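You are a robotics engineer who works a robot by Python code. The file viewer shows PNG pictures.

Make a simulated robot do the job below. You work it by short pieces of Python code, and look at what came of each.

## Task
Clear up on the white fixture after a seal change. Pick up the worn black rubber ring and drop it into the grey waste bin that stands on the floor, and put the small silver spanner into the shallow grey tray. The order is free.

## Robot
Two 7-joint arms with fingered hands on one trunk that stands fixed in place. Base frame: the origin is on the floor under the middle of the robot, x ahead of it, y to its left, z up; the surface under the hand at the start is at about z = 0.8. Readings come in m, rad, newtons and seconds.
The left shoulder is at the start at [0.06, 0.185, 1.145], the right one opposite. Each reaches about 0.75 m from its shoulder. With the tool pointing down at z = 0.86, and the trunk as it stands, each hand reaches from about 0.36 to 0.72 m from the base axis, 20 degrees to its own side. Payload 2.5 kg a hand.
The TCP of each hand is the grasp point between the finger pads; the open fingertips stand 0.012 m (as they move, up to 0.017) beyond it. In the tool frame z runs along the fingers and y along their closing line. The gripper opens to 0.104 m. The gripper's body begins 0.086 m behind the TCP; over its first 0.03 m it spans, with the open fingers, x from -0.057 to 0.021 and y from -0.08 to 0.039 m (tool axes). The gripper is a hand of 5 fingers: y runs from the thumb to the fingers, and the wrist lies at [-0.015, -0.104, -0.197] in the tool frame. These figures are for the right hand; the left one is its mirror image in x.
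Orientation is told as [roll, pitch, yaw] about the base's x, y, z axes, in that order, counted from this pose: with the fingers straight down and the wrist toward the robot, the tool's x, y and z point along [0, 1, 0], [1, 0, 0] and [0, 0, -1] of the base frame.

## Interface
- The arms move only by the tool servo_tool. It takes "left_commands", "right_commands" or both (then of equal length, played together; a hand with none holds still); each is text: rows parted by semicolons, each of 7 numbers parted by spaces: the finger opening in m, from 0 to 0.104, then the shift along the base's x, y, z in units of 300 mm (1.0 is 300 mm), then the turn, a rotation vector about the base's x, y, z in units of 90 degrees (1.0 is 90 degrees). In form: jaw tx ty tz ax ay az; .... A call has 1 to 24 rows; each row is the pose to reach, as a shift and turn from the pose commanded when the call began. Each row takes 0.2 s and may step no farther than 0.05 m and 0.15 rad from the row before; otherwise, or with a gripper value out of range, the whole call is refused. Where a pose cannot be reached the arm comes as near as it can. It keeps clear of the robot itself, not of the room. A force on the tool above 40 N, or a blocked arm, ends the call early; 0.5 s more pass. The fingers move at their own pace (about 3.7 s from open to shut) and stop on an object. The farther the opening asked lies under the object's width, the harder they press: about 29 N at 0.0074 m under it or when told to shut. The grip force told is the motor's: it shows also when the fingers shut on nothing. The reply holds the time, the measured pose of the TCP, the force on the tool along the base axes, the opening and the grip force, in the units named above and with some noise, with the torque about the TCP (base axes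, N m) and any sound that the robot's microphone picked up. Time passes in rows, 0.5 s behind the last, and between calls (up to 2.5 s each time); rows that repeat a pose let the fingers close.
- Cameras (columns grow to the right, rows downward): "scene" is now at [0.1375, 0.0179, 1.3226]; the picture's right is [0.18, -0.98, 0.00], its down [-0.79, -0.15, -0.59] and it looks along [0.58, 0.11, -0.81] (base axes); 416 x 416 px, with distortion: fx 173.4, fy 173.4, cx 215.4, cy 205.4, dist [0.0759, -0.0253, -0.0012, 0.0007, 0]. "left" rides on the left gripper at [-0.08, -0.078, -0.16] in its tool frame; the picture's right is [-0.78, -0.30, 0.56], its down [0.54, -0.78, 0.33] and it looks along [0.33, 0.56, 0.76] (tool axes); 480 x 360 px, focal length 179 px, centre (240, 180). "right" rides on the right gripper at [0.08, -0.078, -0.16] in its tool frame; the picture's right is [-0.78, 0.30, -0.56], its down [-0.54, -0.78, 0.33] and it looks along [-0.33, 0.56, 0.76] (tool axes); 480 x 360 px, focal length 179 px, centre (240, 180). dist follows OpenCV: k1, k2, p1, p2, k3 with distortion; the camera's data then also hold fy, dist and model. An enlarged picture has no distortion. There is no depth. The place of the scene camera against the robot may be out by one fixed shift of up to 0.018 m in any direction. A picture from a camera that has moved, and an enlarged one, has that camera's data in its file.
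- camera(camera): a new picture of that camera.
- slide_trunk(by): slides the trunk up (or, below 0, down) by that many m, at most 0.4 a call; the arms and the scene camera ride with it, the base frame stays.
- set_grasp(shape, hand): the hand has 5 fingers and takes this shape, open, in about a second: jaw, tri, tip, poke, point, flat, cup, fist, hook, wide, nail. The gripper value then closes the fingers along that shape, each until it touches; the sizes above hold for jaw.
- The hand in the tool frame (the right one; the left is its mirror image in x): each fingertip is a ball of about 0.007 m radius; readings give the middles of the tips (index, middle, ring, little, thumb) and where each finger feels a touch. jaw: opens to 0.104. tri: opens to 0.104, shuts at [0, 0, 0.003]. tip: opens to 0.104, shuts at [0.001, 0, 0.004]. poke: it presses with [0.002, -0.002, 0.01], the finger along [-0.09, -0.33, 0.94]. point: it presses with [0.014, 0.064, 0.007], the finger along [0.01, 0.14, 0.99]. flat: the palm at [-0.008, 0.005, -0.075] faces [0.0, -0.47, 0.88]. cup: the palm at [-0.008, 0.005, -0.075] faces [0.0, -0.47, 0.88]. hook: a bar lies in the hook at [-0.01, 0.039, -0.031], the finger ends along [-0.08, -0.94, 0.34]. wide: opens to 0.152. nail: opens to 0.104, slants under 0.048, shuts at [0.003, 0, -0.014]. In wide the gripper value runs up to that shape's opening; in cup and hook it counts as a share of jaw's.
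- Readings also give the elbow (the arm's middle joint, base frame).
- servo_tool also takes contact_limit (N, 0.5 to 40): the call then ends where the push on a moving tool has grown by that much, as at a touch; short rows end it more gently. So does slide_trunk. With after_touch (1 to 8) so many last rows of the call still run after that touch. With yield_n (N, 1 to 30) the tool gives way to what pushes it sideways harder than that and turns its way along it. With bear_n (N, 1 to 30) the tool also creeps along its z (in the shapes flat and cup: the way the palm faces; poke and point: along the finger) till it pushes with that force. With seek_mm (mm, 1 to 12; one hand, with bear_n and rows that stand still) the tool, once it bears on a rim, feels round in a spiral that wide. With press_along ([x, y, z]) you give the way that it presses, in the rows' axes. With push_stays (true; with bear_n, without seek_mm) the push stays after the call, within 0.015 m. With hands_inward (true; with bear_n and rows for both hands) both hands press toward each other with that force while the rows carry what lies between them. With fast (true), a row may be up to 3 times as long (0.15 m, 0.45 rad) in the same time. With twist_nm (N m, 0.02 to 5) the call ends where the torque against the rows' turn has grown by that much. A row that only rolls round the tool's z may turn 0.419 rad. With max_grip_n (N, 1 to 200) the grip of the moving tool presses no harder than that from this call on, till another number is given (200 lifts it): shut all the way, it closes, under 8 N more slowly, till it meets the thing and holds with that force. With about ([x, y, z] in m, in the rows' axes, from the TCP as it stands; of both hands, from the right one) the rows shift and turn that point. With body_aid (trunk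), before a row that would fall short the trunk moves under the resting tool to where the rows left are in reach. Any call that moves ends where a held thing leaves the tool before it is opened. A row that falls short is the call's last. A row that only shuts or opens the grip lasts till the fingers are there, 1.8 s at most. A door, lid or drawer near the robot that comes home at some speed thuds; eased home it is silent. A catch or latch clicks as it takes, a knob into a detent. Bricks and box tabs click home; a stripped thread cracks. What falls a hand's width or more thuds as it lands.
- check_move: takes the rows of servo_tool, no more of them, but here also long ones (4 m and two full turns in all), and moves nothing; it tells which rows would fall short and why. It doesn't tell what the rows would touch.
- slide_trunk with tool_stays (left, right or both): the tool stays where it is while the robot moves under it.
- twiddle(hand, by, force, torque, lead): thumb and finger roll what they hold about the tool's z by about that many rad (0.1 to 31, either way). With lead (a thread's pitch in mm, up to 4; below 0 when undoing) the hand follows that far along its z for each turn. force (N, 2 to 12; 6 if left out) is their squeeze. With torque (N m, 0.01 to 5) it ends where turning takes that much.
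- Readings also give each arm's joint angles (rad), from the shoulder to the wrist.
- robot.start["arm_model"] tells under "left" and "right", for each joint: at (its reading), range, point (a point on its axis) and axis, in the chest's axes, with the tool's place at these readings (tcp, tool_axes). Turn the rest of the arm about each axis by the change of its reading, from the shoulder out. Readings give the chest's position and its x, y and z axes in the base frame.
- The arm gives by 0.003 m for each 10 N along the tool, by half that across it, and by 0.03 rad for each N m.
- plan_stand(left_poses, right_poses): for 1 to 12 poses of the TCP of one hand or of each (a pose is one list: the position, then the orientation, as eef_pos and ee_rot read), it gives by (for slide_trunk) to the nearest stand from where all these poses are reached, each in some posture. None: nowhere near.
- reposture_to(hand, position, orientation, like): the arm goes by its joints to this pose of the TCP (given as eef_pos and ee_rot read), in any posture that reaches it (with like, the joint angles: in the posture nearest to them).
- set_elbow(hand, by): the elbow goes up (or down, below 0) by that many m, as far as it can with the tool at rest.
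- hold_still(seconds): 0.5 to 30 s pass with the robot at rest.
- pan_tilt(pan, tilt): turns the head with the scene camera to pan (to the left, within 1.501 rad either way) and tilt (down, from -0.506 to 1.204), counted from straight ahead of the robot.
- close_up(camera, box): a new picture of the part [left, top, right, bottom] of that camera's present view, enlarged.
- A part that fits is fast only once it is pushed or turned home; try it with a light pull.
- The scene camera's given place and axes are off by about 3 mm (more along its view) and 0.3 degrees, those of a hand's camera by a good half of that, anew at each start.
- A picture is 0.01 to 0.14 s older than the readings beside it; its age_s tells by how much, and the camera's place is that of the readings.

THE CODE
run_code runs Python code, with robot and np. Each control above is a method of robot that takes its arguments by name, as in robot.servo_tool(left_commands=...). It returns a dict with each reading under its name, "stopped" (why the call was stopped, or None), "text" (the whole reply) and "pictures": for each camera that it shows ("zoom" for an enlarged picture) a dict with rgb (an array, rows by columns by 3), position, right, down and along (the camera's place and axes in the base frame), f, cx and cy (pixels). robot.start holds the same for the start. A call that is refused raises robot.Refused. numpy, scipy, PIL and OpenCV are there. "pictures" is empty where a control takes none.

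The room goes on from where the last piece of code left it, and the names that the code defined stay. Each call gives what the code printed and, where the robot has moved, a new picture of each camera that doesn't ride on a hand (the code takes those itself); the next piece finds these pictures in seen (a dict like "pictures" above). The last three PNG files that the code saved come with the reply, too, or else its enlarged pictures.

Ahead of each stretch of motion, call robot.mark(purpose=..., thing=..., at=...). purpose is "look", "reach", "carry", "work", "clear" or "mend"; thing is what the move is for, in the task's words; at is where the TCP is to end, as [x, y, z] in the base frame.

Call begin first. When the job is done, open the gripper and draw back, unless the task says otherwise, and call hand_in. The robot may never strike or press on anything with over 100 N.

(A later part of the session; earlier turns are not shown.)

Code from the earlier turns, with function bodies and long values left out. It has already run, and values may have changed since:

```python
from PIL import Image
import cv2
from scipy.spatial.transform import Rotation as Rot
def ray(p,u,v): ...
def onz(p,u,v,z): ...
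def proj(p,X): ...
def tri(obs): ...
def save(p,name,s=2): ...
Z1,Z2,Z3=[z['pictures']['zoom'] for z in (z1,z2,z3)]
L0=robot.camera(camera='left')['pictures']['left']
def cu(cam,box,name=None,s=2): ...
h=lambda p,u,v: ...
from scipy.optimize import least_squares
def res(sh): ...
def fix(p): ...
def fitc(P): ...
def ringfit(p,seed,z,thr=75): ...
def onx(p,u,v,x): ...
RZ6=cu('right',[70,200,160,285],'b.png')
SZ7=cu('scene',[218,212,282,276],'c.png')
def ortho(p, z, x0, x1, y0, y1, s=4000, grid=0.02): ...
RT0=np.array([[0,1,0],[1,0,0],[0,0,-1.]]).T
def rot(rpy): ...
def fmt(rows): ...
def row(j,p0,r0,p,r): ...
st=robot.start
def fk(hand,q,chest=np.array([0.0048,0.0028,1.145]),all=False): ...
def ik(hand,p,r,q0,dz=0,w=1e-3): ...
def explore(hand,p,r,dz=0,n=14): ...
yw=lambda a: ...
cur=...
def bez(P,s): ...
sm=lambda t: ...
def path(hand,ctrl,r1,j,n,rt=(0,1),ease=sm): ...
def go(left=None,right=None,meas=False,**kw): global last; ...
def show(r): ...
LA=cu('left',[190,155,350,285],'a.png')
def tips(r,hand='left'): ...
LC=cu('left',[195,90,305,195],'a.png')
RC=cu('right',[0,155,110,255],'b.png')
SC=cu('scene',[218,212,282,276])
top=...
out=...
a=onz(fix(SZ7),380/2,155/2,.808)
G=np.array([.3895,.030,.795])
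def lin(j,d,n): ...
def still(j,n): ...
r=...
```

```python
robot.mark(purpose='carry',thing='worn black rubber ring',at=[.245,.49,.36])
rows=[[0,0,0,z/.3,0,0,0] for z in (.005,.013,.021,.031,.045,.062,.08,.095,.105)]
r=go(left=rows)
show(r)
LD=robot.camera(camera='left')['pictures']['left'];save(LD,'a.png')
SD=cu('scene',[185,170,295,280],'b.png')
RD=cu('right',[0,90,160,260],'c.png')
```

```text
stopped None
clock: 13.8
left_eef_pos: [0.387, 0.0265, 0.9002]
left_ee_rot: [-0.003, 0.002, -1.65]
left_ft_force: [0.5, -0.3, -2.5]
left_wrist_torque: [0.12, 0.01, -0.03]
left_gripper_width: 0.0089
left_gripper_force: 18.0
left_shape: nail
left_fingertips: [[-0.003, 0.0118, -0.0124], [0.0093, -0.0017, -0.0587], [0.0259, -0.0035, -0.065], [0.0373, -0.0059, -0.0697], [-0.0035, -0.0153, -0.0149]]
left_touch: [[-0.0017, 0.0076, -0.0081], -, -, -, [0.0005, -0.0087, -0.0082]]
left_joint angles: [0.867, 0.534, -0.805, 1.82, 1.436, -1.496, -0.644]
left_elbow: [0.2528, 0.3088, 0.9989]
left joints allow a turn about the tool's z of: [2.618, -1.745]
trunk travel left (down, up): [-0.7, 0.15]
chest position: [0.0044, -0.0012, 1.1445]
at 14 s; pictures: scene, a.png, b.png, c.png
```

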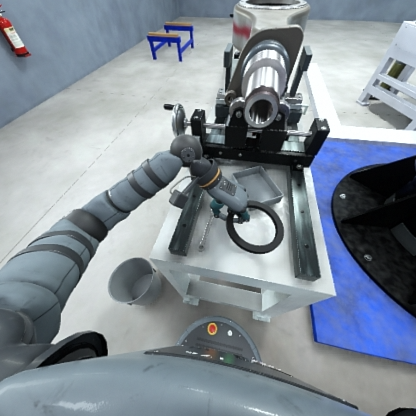

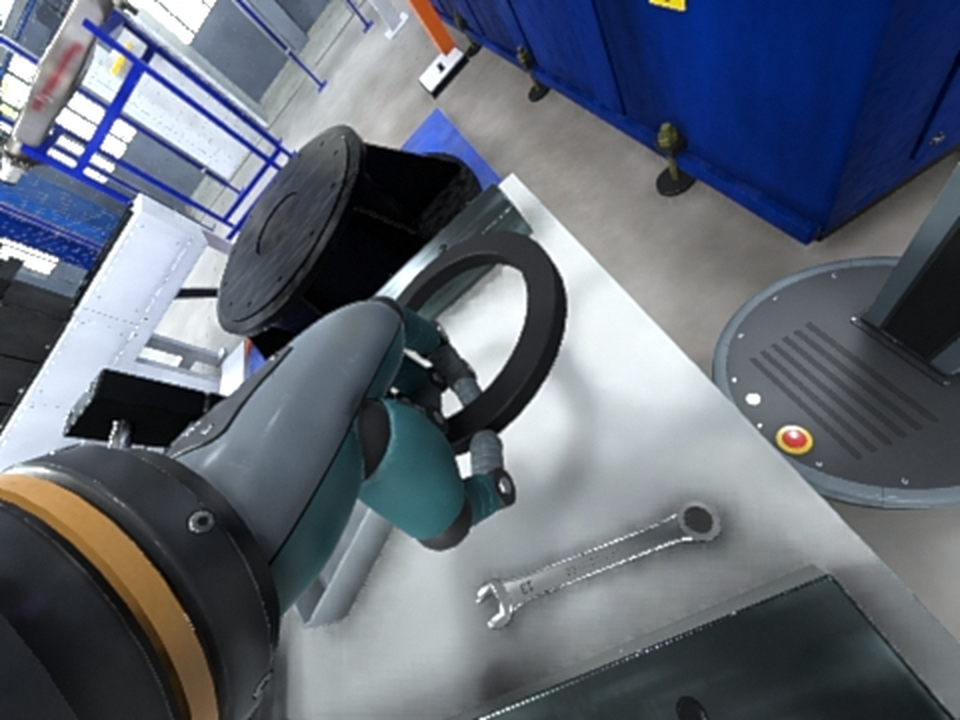

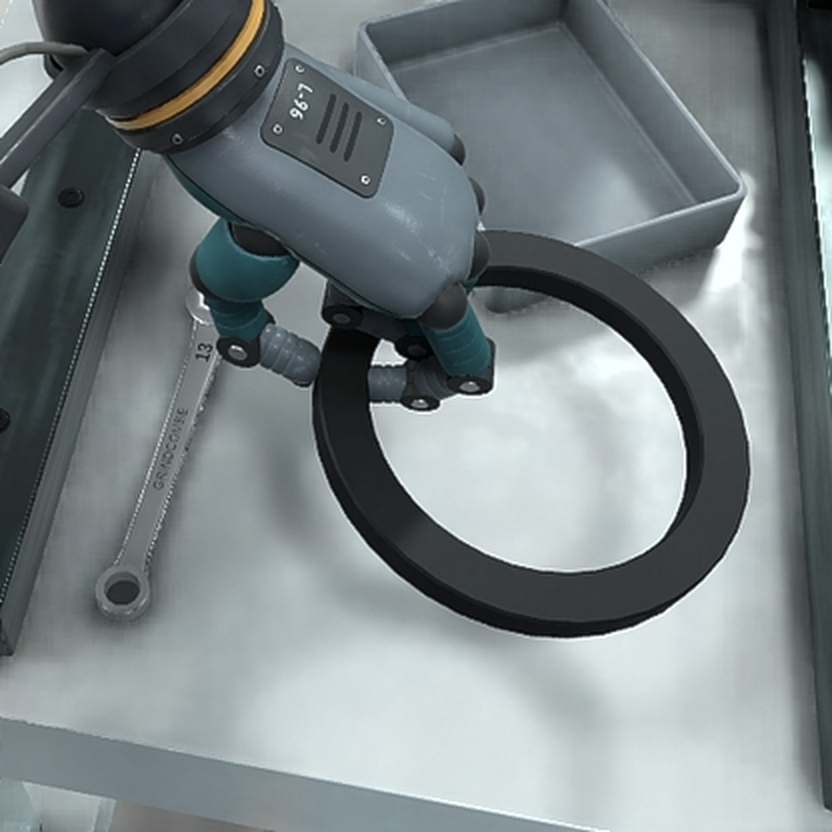

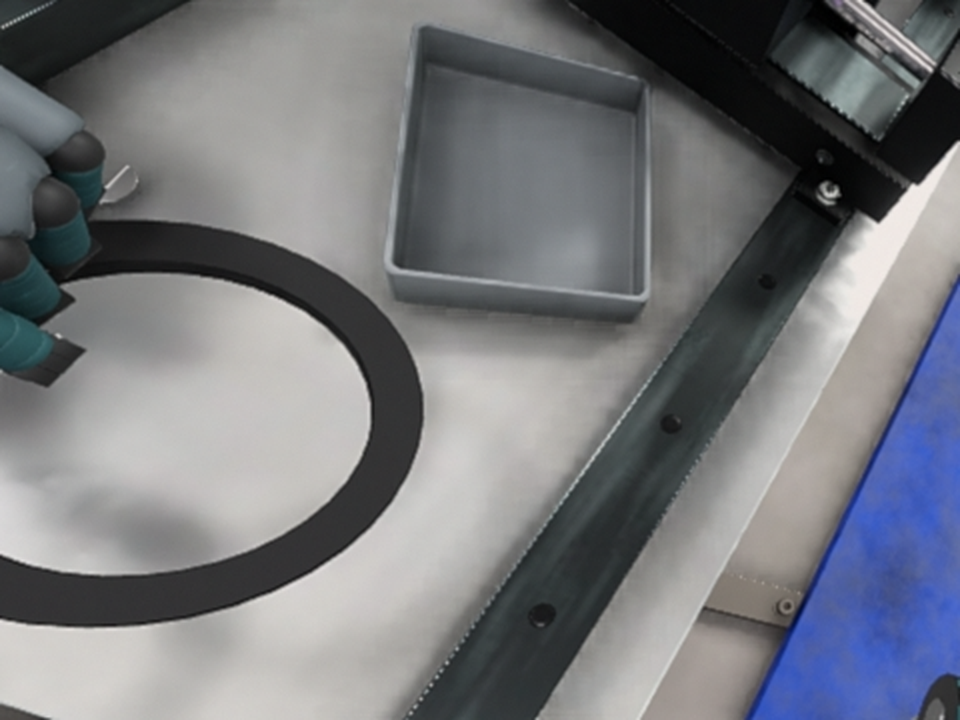

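```python
def ringpose(obs,x0):
    # obs: (pic,u,v) on the middle line of the band
    def f(x):
        n=Rot.from_rotvec([x[3],x[4],0]).apply([0,0,1]); out=[]
        for p,u,v in obs:
            o,d=ray(p,u,v); X=o+d*((x[:3]-o)@n)/(d@n); out.append(np.linalg.norm(X-x[:3])-.069)
        return out
    s=least_squares(f,x0); return s.x,np.abs(s.fun).max()
obs=[h(fix(SD),*a) for a in [(342,410),(385,515),(470,583),(565,603),(670,572),(717,460),(680,345),(590,277),(500,258)]]+\
    [h(RD,*a) for a in [(150,246),(280,268),(365,330),(397,410),(365,500),(260,575),(100,601),(5,589)]]+\
    [h(LD,*a) for a in [(440,272),(495,247),(535,265),(545,310),(527,370),(490,412)]]
x,e=ringpose(obs,[.38,-.04,.88,.4,0]);print(x,e,np.degrees(x[3:]))
Rl=rot(r['left_ee_rot']).as_matrix()@RT0
ct=Rl.T@(x[:3]-r['left_eef_pos']);print('centre in tool',ct)
p0_,r0_=cur['left']
for a in (20,35):
  print(robot.check_move(left_commands=fmt([row(0,p0_,r0_,[.38,.3,.95],yw(-40)),row(0,p0_,r0_,[.3,.48,.88],yw(a-10)),row(0,p0_,r0_,[.25,.5,.75],yw(a)),row(0,p0_,r0_,[.25,.5,.6],yw(a))]))['text'])
  q=np.array(r['left_joint angles'])
  for p,b in (([.38,.3,.95],-40),([.3,.48,.88],a-10),([.25,.5,.75],a),([.25,.5,.6],a)):
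    q,e,mg,el=ik('left',np.array(p),yw(b),q); print(p,b,np.round(q,2),round(e,4),round(mg,2),el)
print(onz(fix(Z2),315,0,.8),onz(L0,823/2,563/2,.8),onz(L0,680/2,380/2,.8))
```

```text
[ 0.3871 -0.0419  0.9003  0.1293 -0.0442] 0.002940622567099066 [ 7.4097 -2.535 ]
centre in tool [ 0.0055  0.0682 -0.0002]
every row is in reach
left fingertips at the last pose, as now bent (base frame): [[0.264, 0.502, 0.611], [0.247, 0.508, 0.658], [0.24, 0.523, 0.664], [0.234, 0.533, 0.669], [0.239, 0.493, 0.614]]
[0.38, 0.3, 0.95] -40 [ 0.22  0.84  0.35  2.01  1.32 -1.75 -0.39] 0.0 0.26 [0.1173 0.3917 0.979 ]
[0.3, 0.48, 0.88] 10 [-0.21  0.58  0.99  1.95  0.89 -1.64 -0.33] 0.0 0.37 [0.0276 0.3485 0.9317]
[0.25, 0.5, 0.75] 20 [-0.33  0.3   1.01  1.77  0.77 -1.25 -0.52] 0.0 0.7 [-0.0106  0.2815  0.9025]
[0.25, 0.5, 0.6] 20 [-0.18  0.27  0.93  1.15  0.86 -0.81 -0.95] 0.0 0.67 [0.0272 0.2725 0.8912]
every row is in reach
left fingertips at the last pose, as now bent (base frame): [[0.263, 0.505, 0.611], [0.245, 0.507, 0.658], [0.234, 0.519, 0.664], [0.226, 0.527, 0.669], [0.241, 0.49, 0.614]]
[0.38, 0.3, 0.95] -40 [ 0.22  0.84  0.35  2.01  1.32 -1.75 -0.39] 0.0 0.26 [0.1173 0.3917 0.979 ]
[0.3, 0.48, 0.88] 25 [-0.19  0.52  0.95  2.06  0.68 -1.65 -0.08] 0.0 0.36 [0.0309 0.3353 0.9217]
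[0.25, 0.5, 0.75] 35 [-0.33  0.23  0.97  1.86  0.54 -1.21 -0.21] 0.0 0.64 [-0.0106  0.2647  0.8965]
[0.25, 0.5, 0.6] 35 [-0.22  0.21  0.86  1.25  0.62 -0.68 -0.49] 0.0 0.61 [0.0175 0.2571 0.8879]
[0.356  0.2475 0.8   ] [0.278  0.2481 0.8   ] [0.4852 0.2518 0.8   ]
at 14 s; pictures: scene
```

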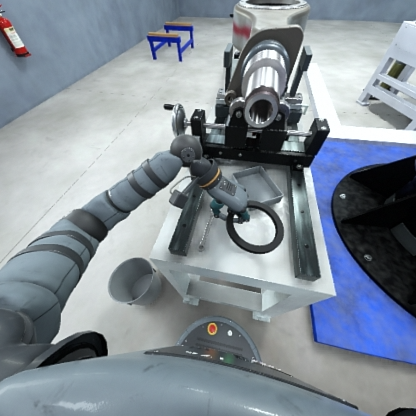

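```python
def trap(t,a=.25):
    t=np.clip(t,0,1);v=1/(1-a)
    return v*t*t/(2*a) if t<a else (1-v*(1-t)**2/(2*a) if t>1-a else v*(t-a/2))
def arc(hand,ctrl,e=trap):
    S=np.linspace(0,1,300);P=np.array([bez([cur[hand][0]]+list(ctrl),s) for s in S]);L=np.r_[0,np.cumsum(np.linalg.norm(np.diff(P,axis=0),axis=1))]
    return lambda t:np.interp(e(t)*L[-1],L,S)
ctrl=[[.39,.25,.97],[.32,.55,.97],[.24,.515,.82],[.24,.515,.60]]
rows=path('left',ctrl,yw(10),0.,24,rt=(0,.8),ease=arc('left',ctrl))
for w in rows[::2]:
    P=cur['left'][0]+np.array(w[1:4])*.3;Rr=(Rot.from_rotvec(np.array(w[4:])*np.pi/2)*cur['left'][1]).as_matrix()@RT0;print(P,P+Rr@ct)
c=robot.check_move(left_commands=fmt(rows))['text'];print(c)
if c.startswith('every'):
    robot.mark(purpose='carry',thing='worn black rubber ring',at=[.24,.515,.35])
    r=go(left=rows);show(r);print(r['right_eef_pos'],r['right_elbow'])
    LE=robot.camera(camera='left')['pictures']['left'];save(LE,'a.png')
    SE=cu('scene',[40,220,190,370],'b.png')
```

```text
[0.3863 0.0311 0.8994] [ 0.3872 -0.0373  0.8996]
[0.3863 0.0583 0.9075] [ 0.3944 -0.0097  0.9077]
[0.384  0.1133 0.921 ] [0.4046 0.0481 0.9213]
[0.3762 0.1934 0.9343] [0.412  0.1351 0.9344]
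[0.3625 0.2772 0.939 ] [0.4128 0.2309 0.9392]
[0.3424 0.3594 0.9311] [0.4037 0.329  0.9313]
[0.3152 0.4346 0.903 ] [0.3824 0.4214 0.9031]
[0.2842 0.4885 0.8462] [0.3525 0.4906 0.8464]
[0.2591 0.5115 0.7686] [0.3263 0.5243 0.7689]
[0.245  0.5157 0.6885] [0.3112 0.5329 0.6887]
[0.2406 0.5152 0.6319] [0.3068 0.5325 0.6321]
[0.24   0.515  0.6035] [0.3062 0.5323 0.6038]
every row is in reach
left fingertips at the last pose, as now bent (base frame): [[0.254, 0.515, 0.611], [0.238, 0.524, 0.658], [0.234, 0.539, 0.664], [0.229, 0.551, 0.669], [0.228, 0.51, 0.614]]
stopped None
clock: 19.7
left_eef_pos: [0.2414, 0.5165, 0.6005]
left_ee_rot: [0.004, 0.004, 0.176]
left_ft_force: [0.8, -0.2, -2.7]
left_wrist_torque: [-0.03, 0.16, -0.05]
left_gripper_width: 0.0097
left_gripper_force: 17.8
left_shape: nail
left_fingertips: [[-0.003, 0.0118, -0.0124], [0.0093, -0.0017, -0.0587], [0.0259, -0.0035, -0.065], [0.0373, -0.0059, -0.0697], [-0.0022, -0.0149, -0.0138]]
left_touch: [[0.0007, 0.0066, -0.0086], -, -, -, [-0.0001, -0.0104, -0.0082]]
left_joint angles: [-0.253, 0.461, 0.756, 0.976, 1.199, -0.789, -1.169]
left_elbow: [0.0151, 0.3172, 0.9144]
left joints allow a turn about the tool's z of: [0.524, -2.618]
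trunk travel left (down, up): [-0.7, 0.15]
chest position: [0.0023, 0.001, 1.1465]
[0.4096, -0.2694, 1.1511] [0.1631, -0.4301, 1.1916]
at 20 s; pictures: scene, a.png, b.png
```

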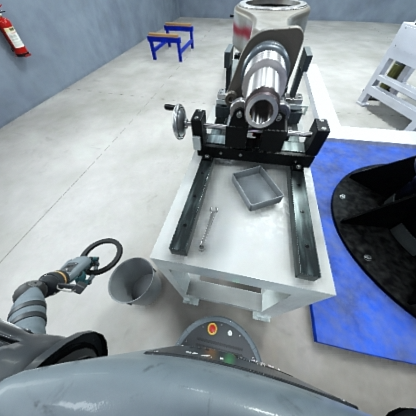

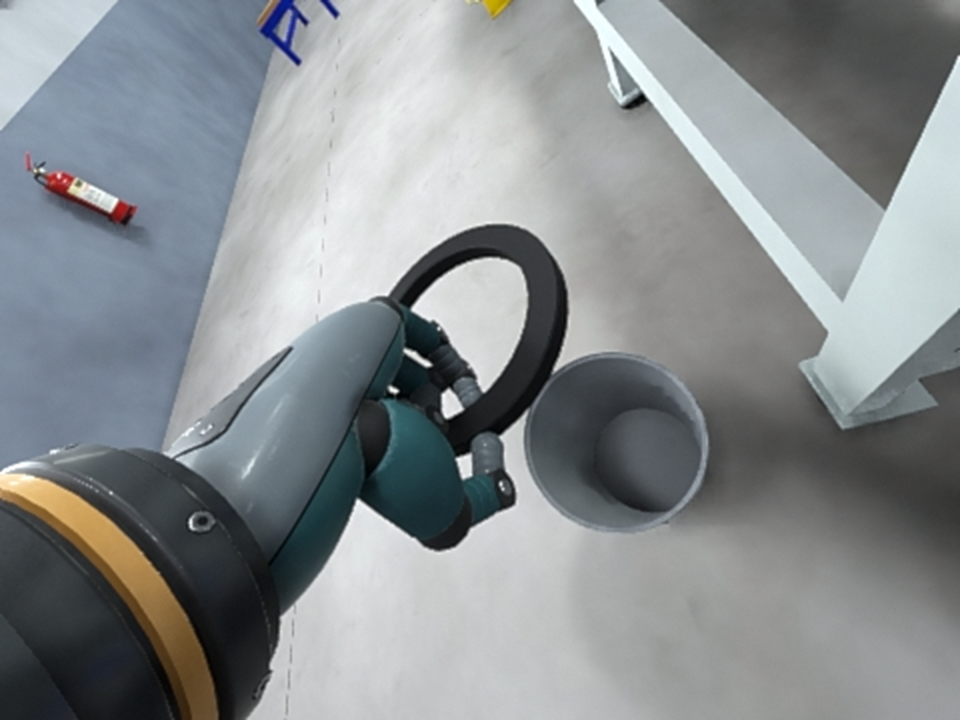

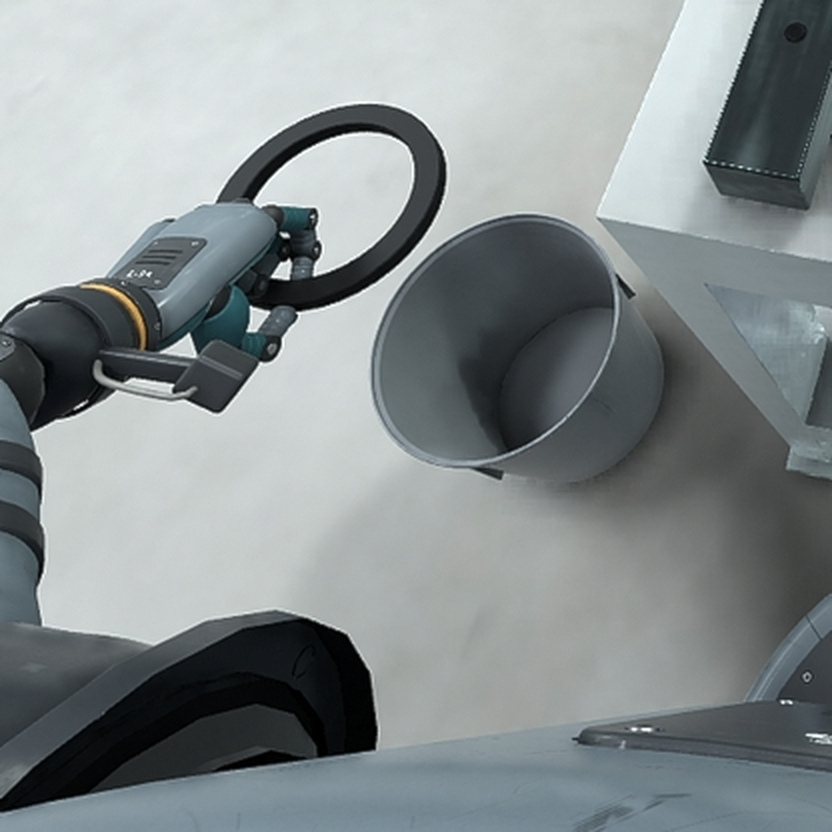

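```python
be=[(524,440),(535,398),(565,366),(612,352),(660,367),(695,402),(709,450),(697,493),(668,521),(625,532),(575,520),(540,488)]
for z in (.25,.27,.29): print(z,fitc([onz(LE,u/2,v/2,z) for u,v in be]))
c,_=fitc([onz(LE,u/2,v/2,.27) for u,v in be])
if np.hypot(c[0]-.305,c[1]-.532)<.012:
    r=robot.slide_trunk(by=-.26);show(r);print(r['right_eef_pos'])
    cur['left'][0]=cur['left'][0]+[0,0,-.26];cur['right'][0]=cur['right'][0]+[0,0,-.26]
    LF=robot.camera(camera='left')['pictures']['left'];save(LF,'a.png')
    SF=cu('scene',[40,210,170,340],'b.png')
```

```text
0.25 (array([0.3059, 0.5378, 0.1228]), np.float64(0.0025857894517168495))
0.27 (array([0.3009, 0.5333, 0.1179]), np.float64(0.002484385944902842))
0.29 (array([0.296 , 0.5288, 0.1131]), np.float64(0.0023829824376387088))
stopped None
clock: 23.4
left_eef_pos: [0.2415, 0.5162, 0.3409]
left_ee_rot: [0.004, 0.004, 0.176]
left_ft_force: [0.3, 0.6, -2.2]
left_wrist_torque: [0.03, 0.16, 0.0]
left_gripper_width: 0.0097
left_gripper_force: 17.5
left_shape: nail
left_fingertips: [[-0.0022, 0.0119, -0.0129], [0.0093, -0.0017, -0.0587], [0.0259, -0.0035, -0.065], [0.0373, -0.0059, -0.0697], [-0.0022, -0.0149, -0.0138]]
left_touch: [[0.0001, 0.0073, -0.0082], -, -, -, [0.0012, -0.0106, -0.0076]]
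left_joint angles: [-0.251, 0.459, 0.763, 0.981, 1.189, -0.794, -1.164]
left_elbow: [0.0175, 0.317, 0.6527]
trunk travel left (down, up): [-0.44, 0.41]
chest position: [0.0018, 0.0015, 0.8849]
[0.4115, -0.2702, 0.8901]
at 23 s; pictures: scene, a.png, b.png
```

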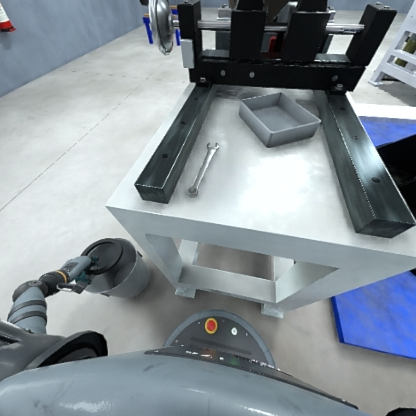

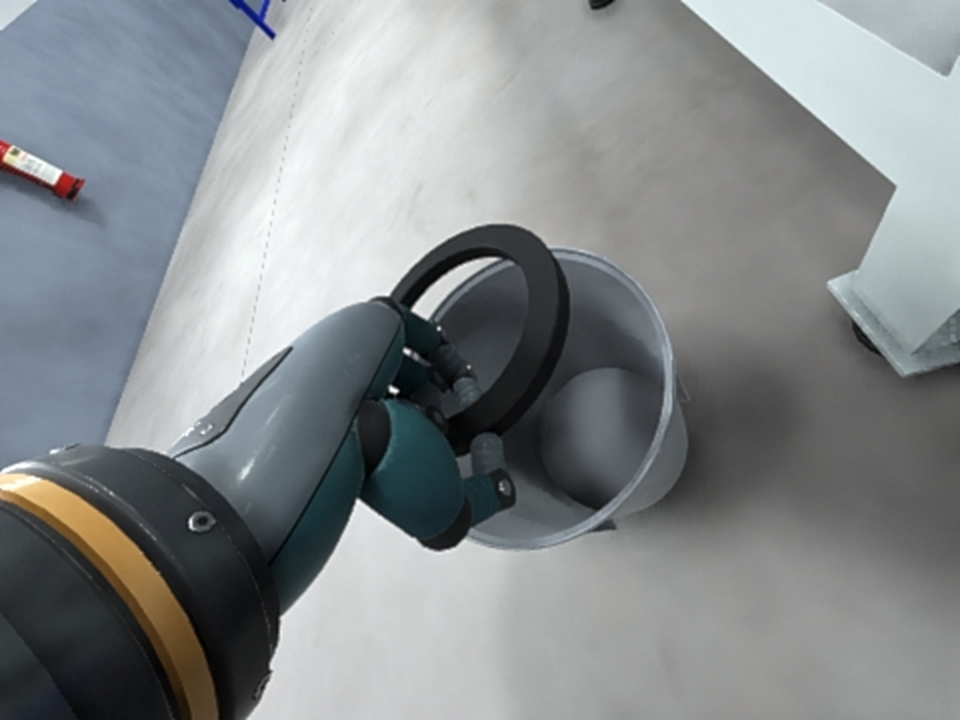

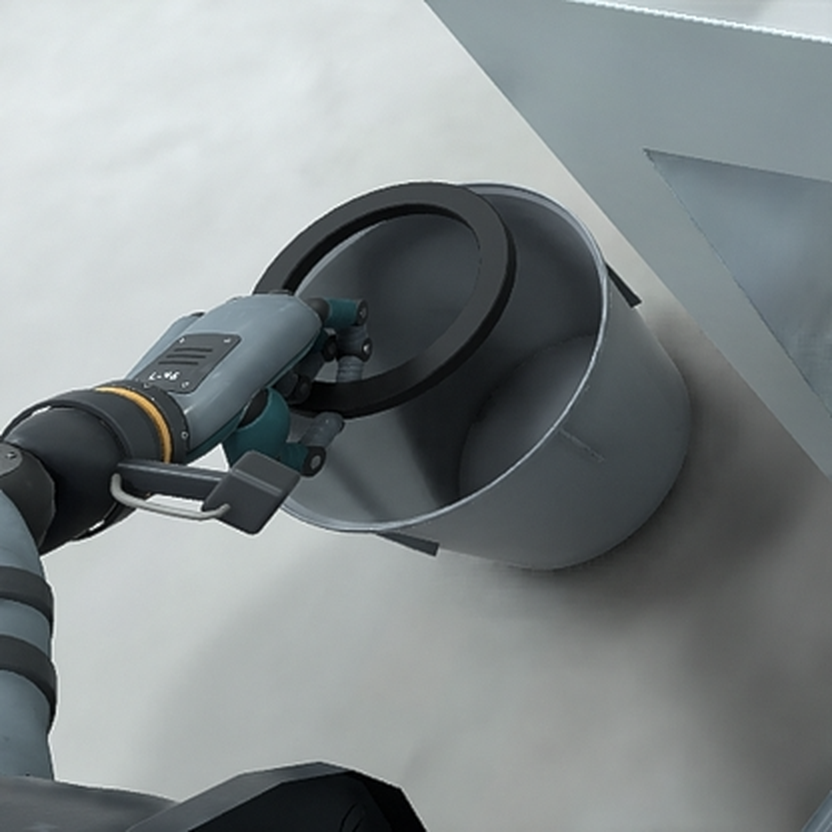

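```python
SG=cu('scene',[180,135,245,200],'c.png')
STray=cu('scene',[232,75,327,165])
robot.mark(purpose='clear',thing='worn black rubber ring',at=[.24,.515,.34])
r=go(left=still(.066,2));show(r)
LG=cu('left',[190,110,360,290],'a.png')
SH=cu('scene',[55,230,135,310],'b.png')
```

```text
stopped None
clock: 25.2
left_eef_pos: [0.2413, 0.515, 0.3396]
left_ee_rot: [0.004, -0.002, 0.176]
left_ft_force: [0.2, -0.6, 0.1]
left_mean force: [0.13, -0.17, -0.45]
left_wrist_torque: [0.0, -0.03, -0.03]
left_gripper_width: 0.0658
left_gripper_force: 0.1
left_shape: nail
left_fingertips: [[0.0, 0.0403, -0.0006], [0.0092, -0.0041, -0.0474], [0.0249, -0.0068, -0.0544], [0.037, -0.0088, -0.0613], [-0.0001, -0.0407, -0.0008]]
left_joint angles: [-0.253, 0.456, 0.764, 0.983, 1.192, -0.792, -1.169]
left_elbow: [0.0156, 0.3181, 0.6525]
left joints allow a turn about the tool's z of: [0.524, -2.618]
trunk travel left (down, up): [-0.44, 0.41]
chest position: [0.0017, 0.0013, 0.8848]
heard: thud
at 25 s; pictures: scene, c.png, a.png, b.png
```

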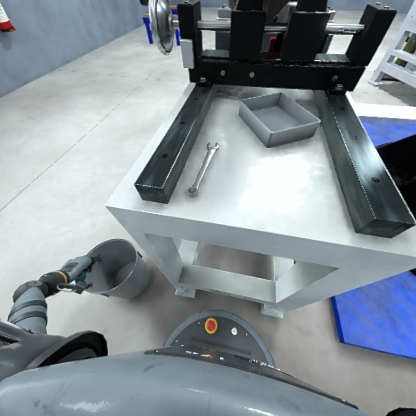

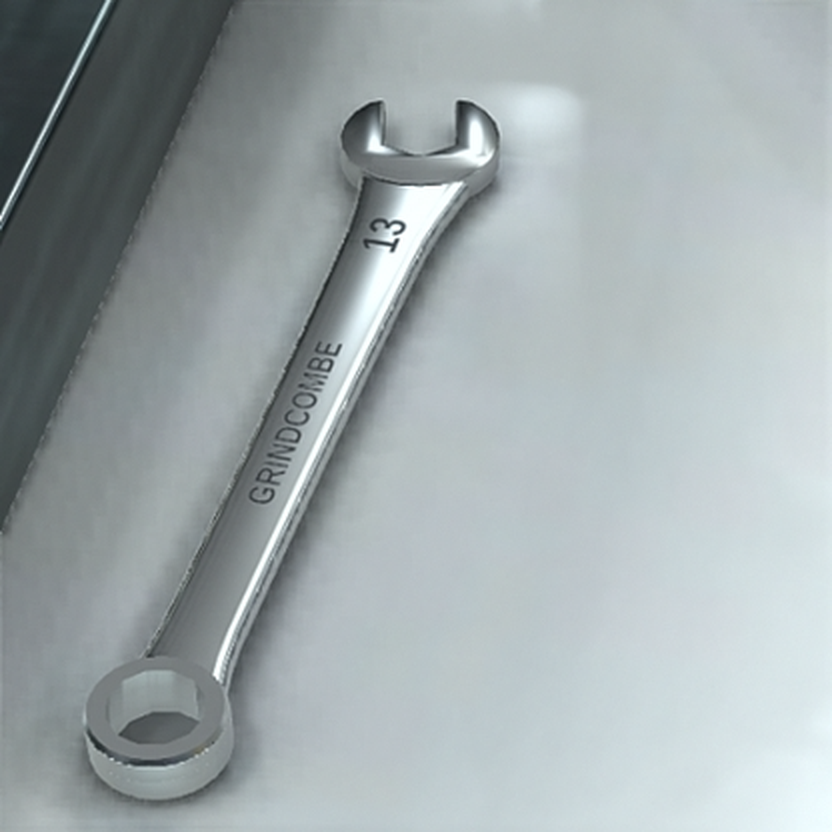

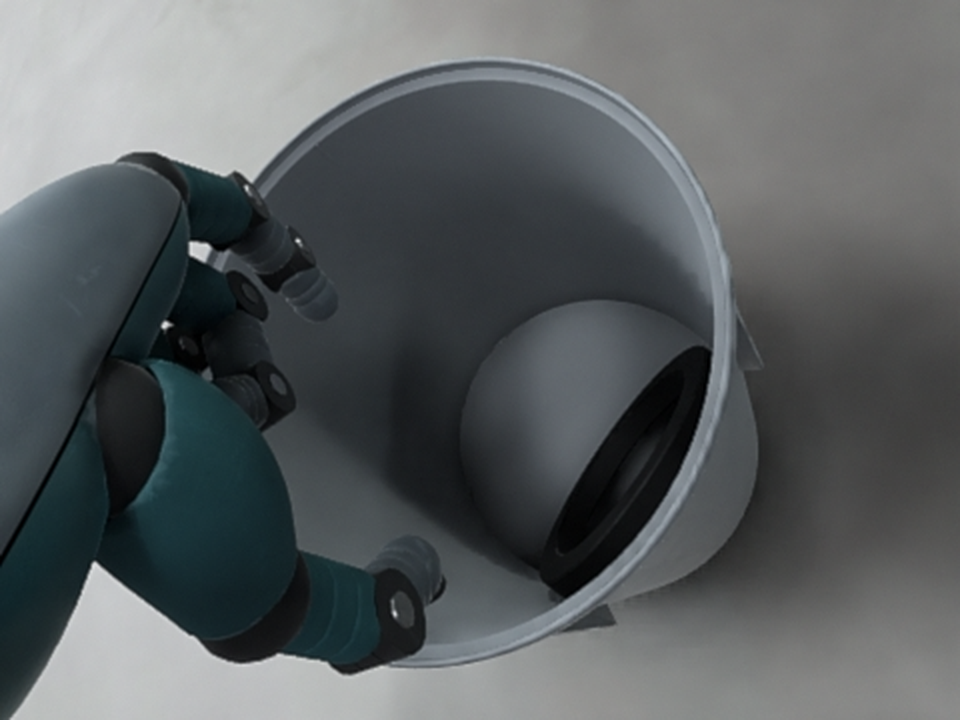

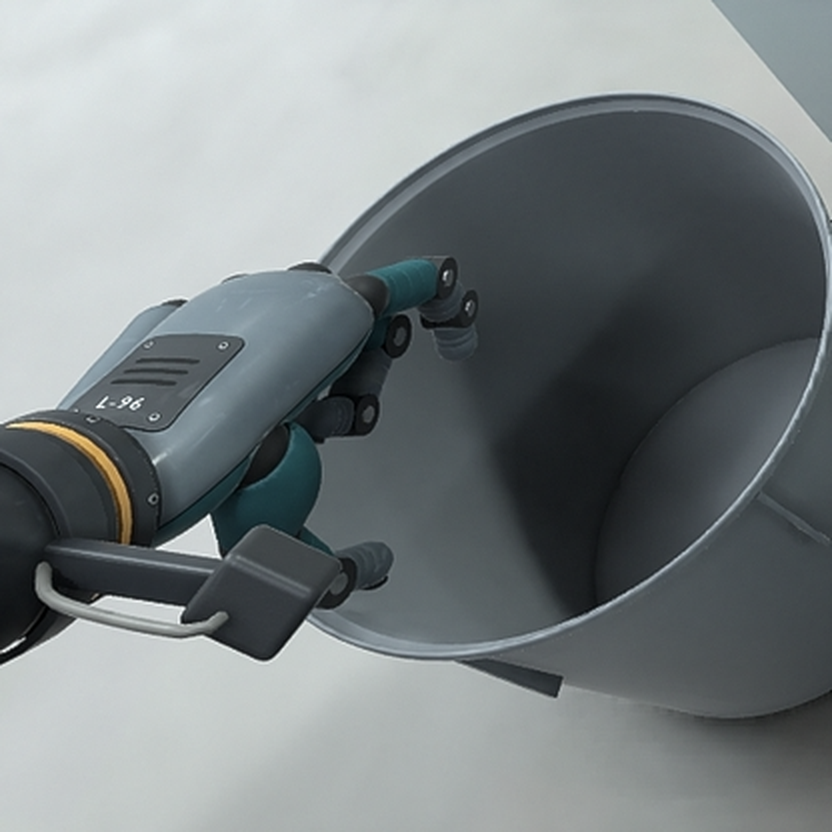

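```python
Rl=rot(r['left_ee_rot']).as_matrix()@RT0;Pl=np.array(r['left_eef_pos'])
tt=lambda X:Rl.T@(X-Pl)
for n,a,b in [('IP pin',(402,608),(339,582)),('tip',(412,565),(373,560)),('idxDIP',(299,245),(469,306)),('idxPIP',(249,194),(447,274)),('idxtip',(318,302),(458,342))]:
    X,e=tri([h(LG,*a),h(fix(SH),*b)]);print(n,tt(X),e)
def ontoolx(p,u,v,x,R,P):
    o,d=ray(p,u,v);o=R.T@(o-P);d=R.T@d;return o+d*(x-o[0])/d[0]
print('MCP .066',ontoolx(LG,245/2,597/2,.006,Rl,Pl),'pin',ontoolx(LG,201,304,-.007,Rl,Pl))
Rs=rot(st['left_ee_rot']).as_matrix()@RT0;Ps=np.array(st['left_eef_pos'])
print('jaw open: pin',ontoolx(L0,524/2,525/2,-.007,Rs,Ps),'MCP',ontoolx(L0,458/2,502/2,.006,Rs,Ps))
g=fix(SG)
print('G',tri([h(LA,561,326),h(g,262,495),h(RZ6,393,430)]))
print('E',tri([h(LA,422,405),h(g,327,350),h(RZ6,505,292)]))
print('ring top',tri([h(LA,772,207),h(g,157,706),h(RZ6,222,637)]))
print(onz(g,157/2,757/2,.806),[onz(g,157/2,799/2,z) for z in (.798,.797,.796)])
save(STray,'a.png')
```

```text
IP pin [-0.0001 -0.0486 -0.0093] [0.0004, 0.0004]
tip [ 0.0056 -0.0363  0.0136] [0.0004, 0.0004]
idxDIP [-0.0074  0.0512 -0.0105] [0.0009, 0.0009]
idxPIP [-0.0109  0.0544 -0.0359] [0.0008, 0.0008]
idxtip [0.0016 0.0426 0.0061] [0.0005, 0.0005]
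MCP .066 [ 0.006  -0.0441 -0.0532] pin [-0.007  -0.0513 -0.0223]
jaw open: pin [-0.007  -0.0528 -0.0124] MCP [ 0.006  -0.0386 -0.0359]
G (array([0.3837, 0.0983, 0.8049]), [0.002, 0.001, 0.0012])
E (array([0.4212, 0.0957, 0.8038]), [0.0018, 0.001, 0.0012])
ring top (array([0.3346, 0.1023, 0.8081]), [0.0023, 0.001, 0.0014])
[0.3279 0.1002 0.806 ] [array([0.3264, 0.1006, 0.798 ]), array([0.3272, 0.101 , 0.797 ]), array([0.328 , 0.1013, 0.796 ])]
at 25 s; pictures: a.png
```

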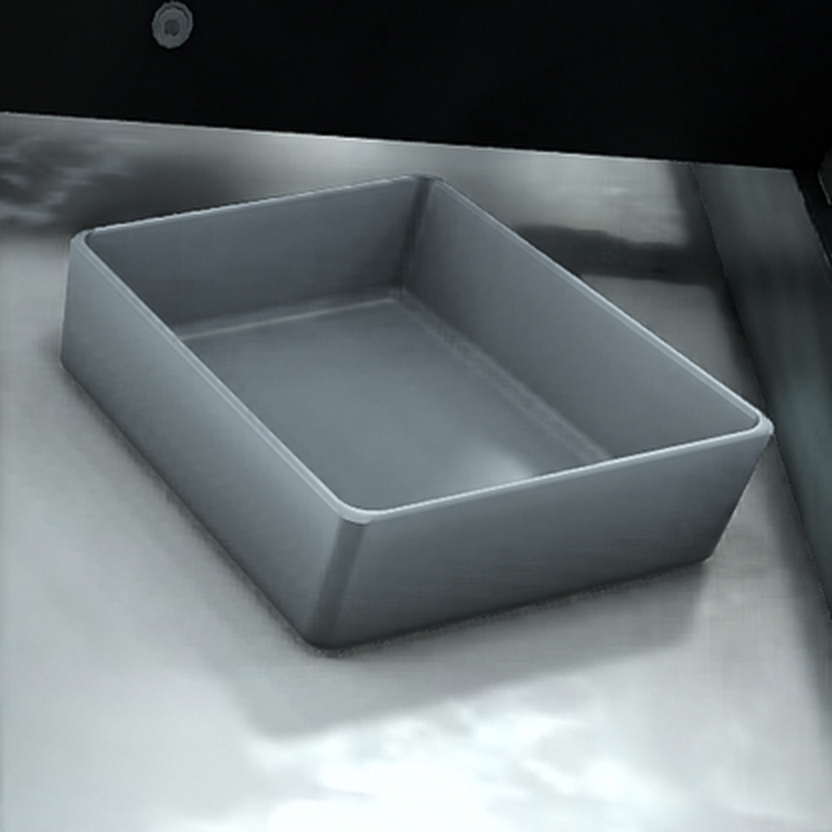

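```python
robot.mark(purpose='reach',thing='small silver spanner',at=[.398,.069,.8115])
r=robot.slide_trunk(by=.26)
cur['left'][0]=cur['left'][0]+[0,0,.26];cur['right'][0]=cur['right'][0]+[0,0,.26]
print(r['stopped'],r['left_eef_pos'],cur['left'][0])
ctrl=[[.24,.515,.85],[.35,.48,1.0],[.398,.08,1.0],[.398,.069,.85]]
rows=path('left',ctrl,yw(-94.5),.085,24,rt=(.1,.95),ease=arc('left',ctrl))
print(np.array([cur['left'][0]+np.array(w[1:4])*.3 for w in rows[::3]]))
c=robot.check_move(left_commands=fmt(rows))['text'];print(c)
if c.startswith('every'):
    r=go(left=rows);show(r);print(tips(r))
    LA2=cu('left',[190,155,350,295],'a.png')
    SB2=cu('scene',[180,190,245,255],'b.png')
```

```text
None [0.2427, 0.516, 0.5991] [0.24  0.515 0.6  ]
[[0.24   0.515  0.6035]
 [0.2421 0.5141 0.6556]
 [0.2587 0.5004 0.7644]
 [0.295  0.4474 0.8705]
 [0.3362 0.3494 0.9342]
 [0.3696 0.2305 0.9502]
 [0.3918 0.1164 0.9185]
 [0.3978 0.0713 0.8637]]
every row is in reach
left fingertips at the last pose, as now bent (base frame): [[0.397, 0.03, 0.851], [0.409, 0.073, 0.897], [0.425, 0.075, 0.905], [0.437, 0.075, 0.912], [0.403, 0.111, 0.851]]
stopped None
clock: 35.1
left_eef_pos: [0.4008, 0.0699, 0.851]
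left_ee_rot: [0.008, 0.003, -1.645]
left_ft_force: [0.2, -1.0, -0.8]
left_wrist_torque: [-0.04, -0.01, -0.01]
left_gripper_width: 0.0855
left_gripper_force: 0.0
left_shape: nail
left_fingertips: [[-0.0002, 0.0506, 0.0041], [0.0092, -0.0041, -0.0474], [0.0249, -0.0068, -0.0544], [0.037, -0.0088, -0.0613], [-0.0003, -0.0498, 0.0033]]
left_joint angles: [0.717, 0.586, -0.716, 1.731, 1.401, -1.477, -0.864]
left_elbow: [0.2232, 0.3237, 0.9814]
left joints allow a turn about the tool's z of: [2.443, -2.269]
trunk travel left (down, up): [-0.7, 0.15]
chest position: [0.0036, -0.0001, 1.144]
[[0.3969 0.0195 0.8467]
 [0.4099 0.0732 0.8985]
 [0.4257 0.0747 0.9056]
 [0.4378 0.0758 0.9126]
 [0.4042 0.1196 0.8478]]
at 35 s; pictures: scene, a.png, b.png
```

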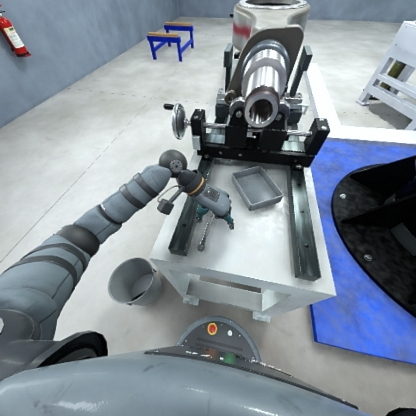

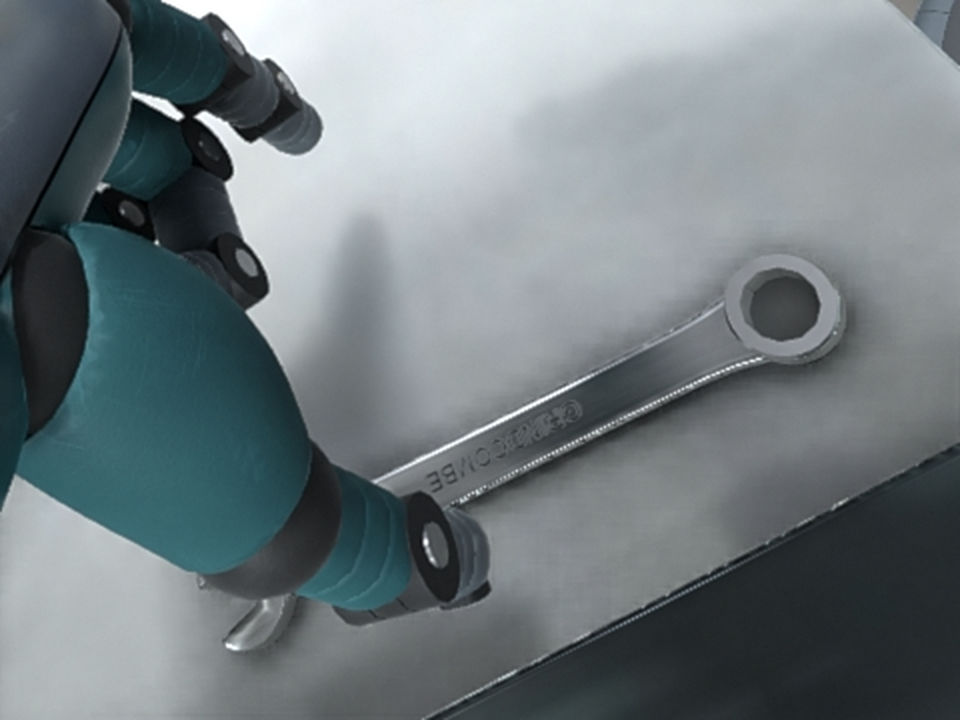

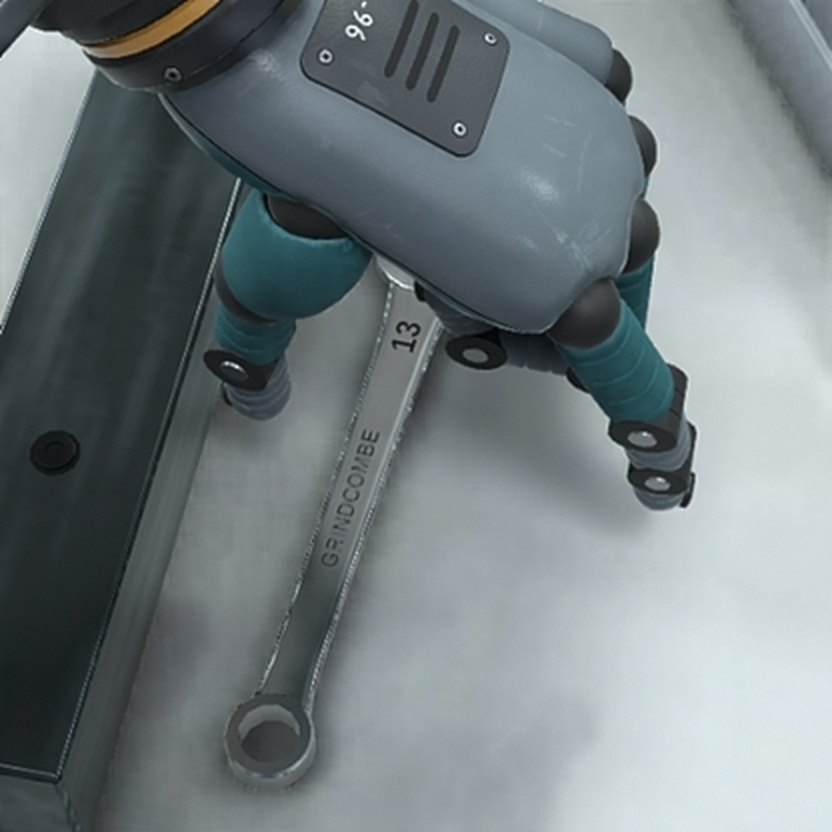

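```python
r=go(left=[[.085,0,0,z/.3,0,0,0] for z in (-.008,-.02,-.031,-.036,-.0385)],contact_limit=3)
show(r)
if r['left_eef_pos'][2]<.8145:
    robot.mark(purpose='work',thing='small silver spanner',at=[.40,.036,.812])
    r=go(left=[[.085,0,-.033*trap(i/7)/.3,0,0,0,0] for i in range(1,8)],contact_limit=6)
    show(r);print(tips(r))
LA3=cu('left',[190,155,370,310],'a.png')
SB3=cu('scene',[185,190,255,260],'b.png')
```

```text
stopped None
clock: 37.2
left_eef_pos: [0.4005, 0.0695, 0.8119]
left_ee_rot: [0.008, 0.003, -1.647]
left_ft_force: [0.2, 0.8, 0.7]
left_wrist_torque: [-0.01, -0.01, -0.01]
left_gripper_width: 0.0855
left_gripper_force: 0.0
left_shape: nail
left_fingertips: [[-0.0002, 0.0506, 0.0041], [0.0092, -0.0041, -0.0474], [0.0249, -0.0068, -0.0544], [0.037, -0.0088, -0.0613], [-0.0003, -0.0498, 0.0033]]
left_joint angles: [0.653, 0.578, -0.74, 1.669, 1.361, -1.405, -0.949]
left_elbow: [0.2177, 0.3226, 0.9699]
left joints allow a turn about the tool's z of: [2.443, -2.443]
trunk travel left (down, up): [-0.7, 0.15]
chest position: [0.0036, -0.0001, 1.144]
stopped None
clock: 39.1
left_eef_pos: [0.4019, 0.0366, 0.8121]
left_ee_rot: [0.008, 0.003, -1.645]
left_ft_force: [0.7, -0.7, 0.0]
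left_wrist_torque: [0.0, -0.02, 0.0]
left_gripper_width: 0.0855
left_gripper_force: 0.0
left_shape: nail
left_fingertips: [[-0.0002, 0.0506, 0.0041], [0.0092, -0.0041, -0.0474], [0.0249, -0.0068, -0.0544], [0.037, -0.0088, -0.0613], [0.0, -0.0515, 0.0023]]
left_joint angles: [0.679, 0.492, -0.785, 1.651, 1.302, -1.391, -0.887]
left_elbow: [0.2235, 0.2985, 0.9637]
left joints allow a turn about the tool's z of: [2.443, -2.443]
trunk travel left (down, up): [-0.7, 0.15]
chest position: [0.0036, -0.0002, 1.144]
[[ 0.398  -0.0138  0.8078]
 [ 0.411   0.0399  0.8596]
 [ 0.4268  0.0414  0.8667]
 [ 0.4389  0.0425  0.8737]
 [ 0.4057  0.088   0.81  ]]
at 39 s; pictures: scene, a.png, b.png
```

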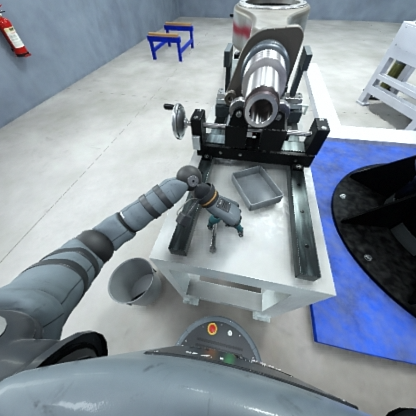

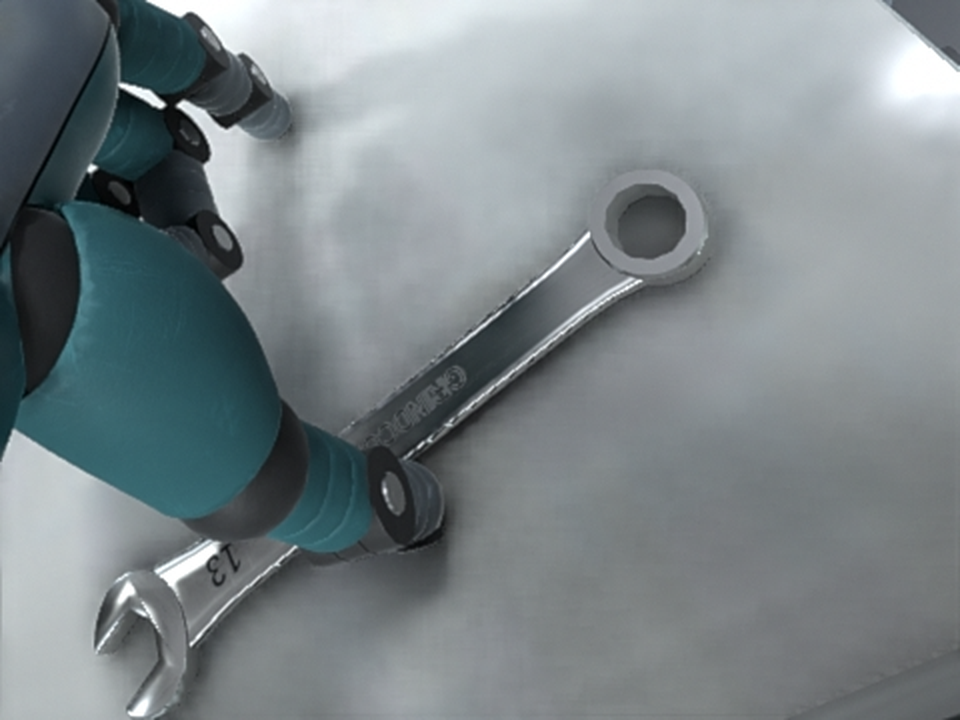

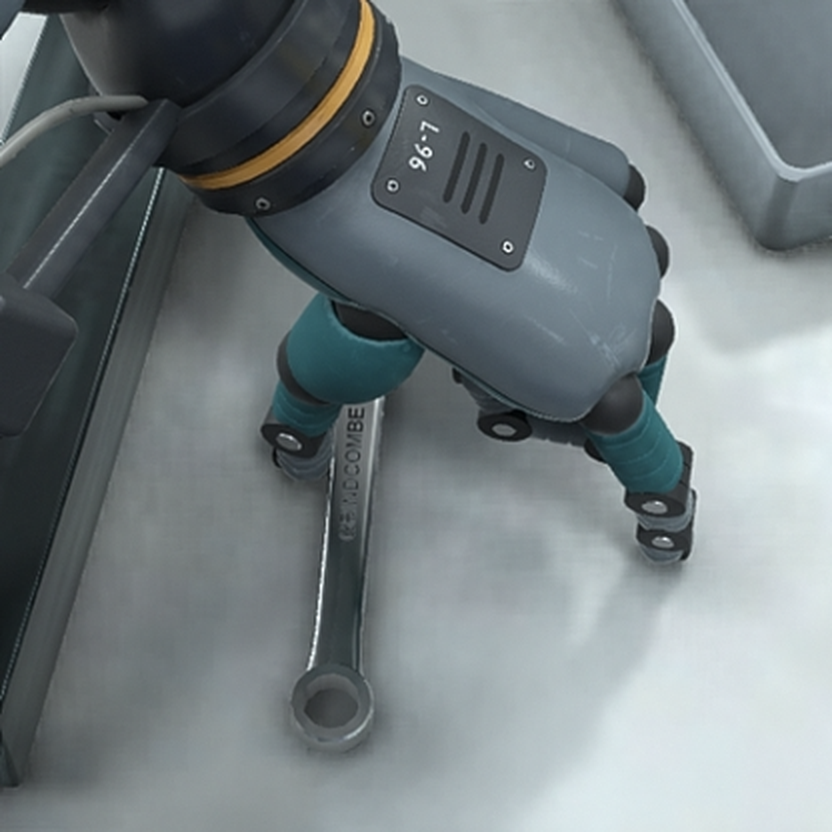

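```python
RE=cu('right',[0,100,70,190])
Image.fromarray(np.hstack([ortho(q,.804,.31,.51,.03,.145) for q in (fix(SB3),LA3)])).save('a.png')
A=onz(LA3,645/2,222/2,.807);B=onz(LA3,223/2,566/2,.804);print(A,B,np.degrees(np.arctan2(*(B-A)[1::-1])))
print(onz(fix(SB3),332/2,700/2,.807),onz(fix(SB3),356/2,412/2,.804))
```

```text
[0.3355 0.0677 0.807 ] [0.4545 0.0811 0.804 ] 6.457702067056442
[0.3365 0.0643 0.807 ] [0.4228 0.0745 0.804 ]
at 39 s; pictures: a.png
```

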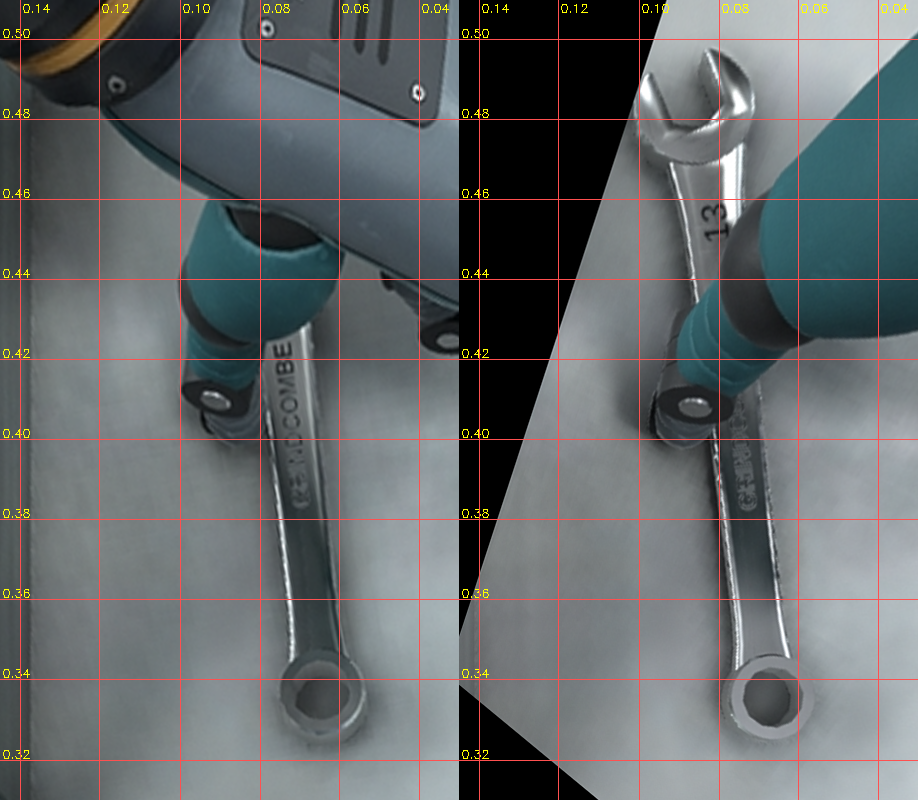

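```python
cur['left']=[np.array([.4015,.0366,.812]),rot([.008,.003,-1.645])]
G=np.array([.4142,.0745,.799])
robot.mark(purpose='reach',thing='small silver spanner',at=[G[0],G[1],.794])
p0_,r0_=cur['left'];rv=(yw(-83.4)*r0_.inv()).as_rotvec();n=12;rows=[]
for i in range(1,n+1):
    t=i/n;e=trap(t,.15);p=p0_+(G-p0_)*[e,e,sm((t-.6)/.4)]
    rows.append(row(.085-.061*e,p0_,r0_,p,Rot.from_rotvec(rv*e)*r0_))
r=go(left=rows,contact_limit=4);show(r);print(tips(r))
LA4=cu('left',[180,150,340,285],'a.png')
SB4=cu('scene',[185,195,250,260],'b.png')
T=tips(r)
im=ortho(LA4,.804,.31,.51,.02,.145)
for i in (0,4): cv2.circle(im,(int((.145-T[i,1])*4000),int((.51-T[i,0])*4000)),28,(0,255,0),1)
Image.fromarray(im).save('c.png')
```

```text
stopped stopped in row 4 (left hand): the force on the tool changed by as much as was asked; the commanded pose now lies on the row's line, as far along as the tool got
clock: 40.3
left_eef_pos: [0.4022, 0.0389, 0.8106]
left_ee_rot: [0.005, -0.003, -1.619]
left_ft_force: [0.3, -0.1, 0.3]
left_wrist_torque: [0.02, 0.01, 0.01]
left_gripper_width: 0.0714
left_gripper_force: 16.8
left_shape: nail
left_fingertips: [[-0.0021, 0.0197, 0.0032], [0.0086, -0.0041, -0.0559], [0.0254, -0.0068, -0.0631], [0.0357, -0.0077, -0.0681], [-0.0015, -0.0184, 0.0011]]
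left_joint angles: [0.668, 0.504, -0.775, 1.663, 1.3, -1.381, -0.866]
left_elbow: [0.2211, 0.3045, 0.9615]
left joints allow a turn about the tool's z of: [2.443, -2.269]
trunk travel left (down, up): [-0.699, 0.151]
chest position: [0.0036, -0.0003, 1.144]
stopped in row 4 (left hand): the force on the tool changed by as much as was asked; the commanded pose now lies on the row's line, as far along as the tool got
[[0.3992 0.0193 0.8074]
 [0.4107 0.0428 0.8665]
 [0.4276 0.0447 0.8738]
 [0.4379 0.0451 0.8789]
 [0.4016 0.0573 0.8094]]
at 40 s; pictures: scene, a.png, b.png, c.png
```

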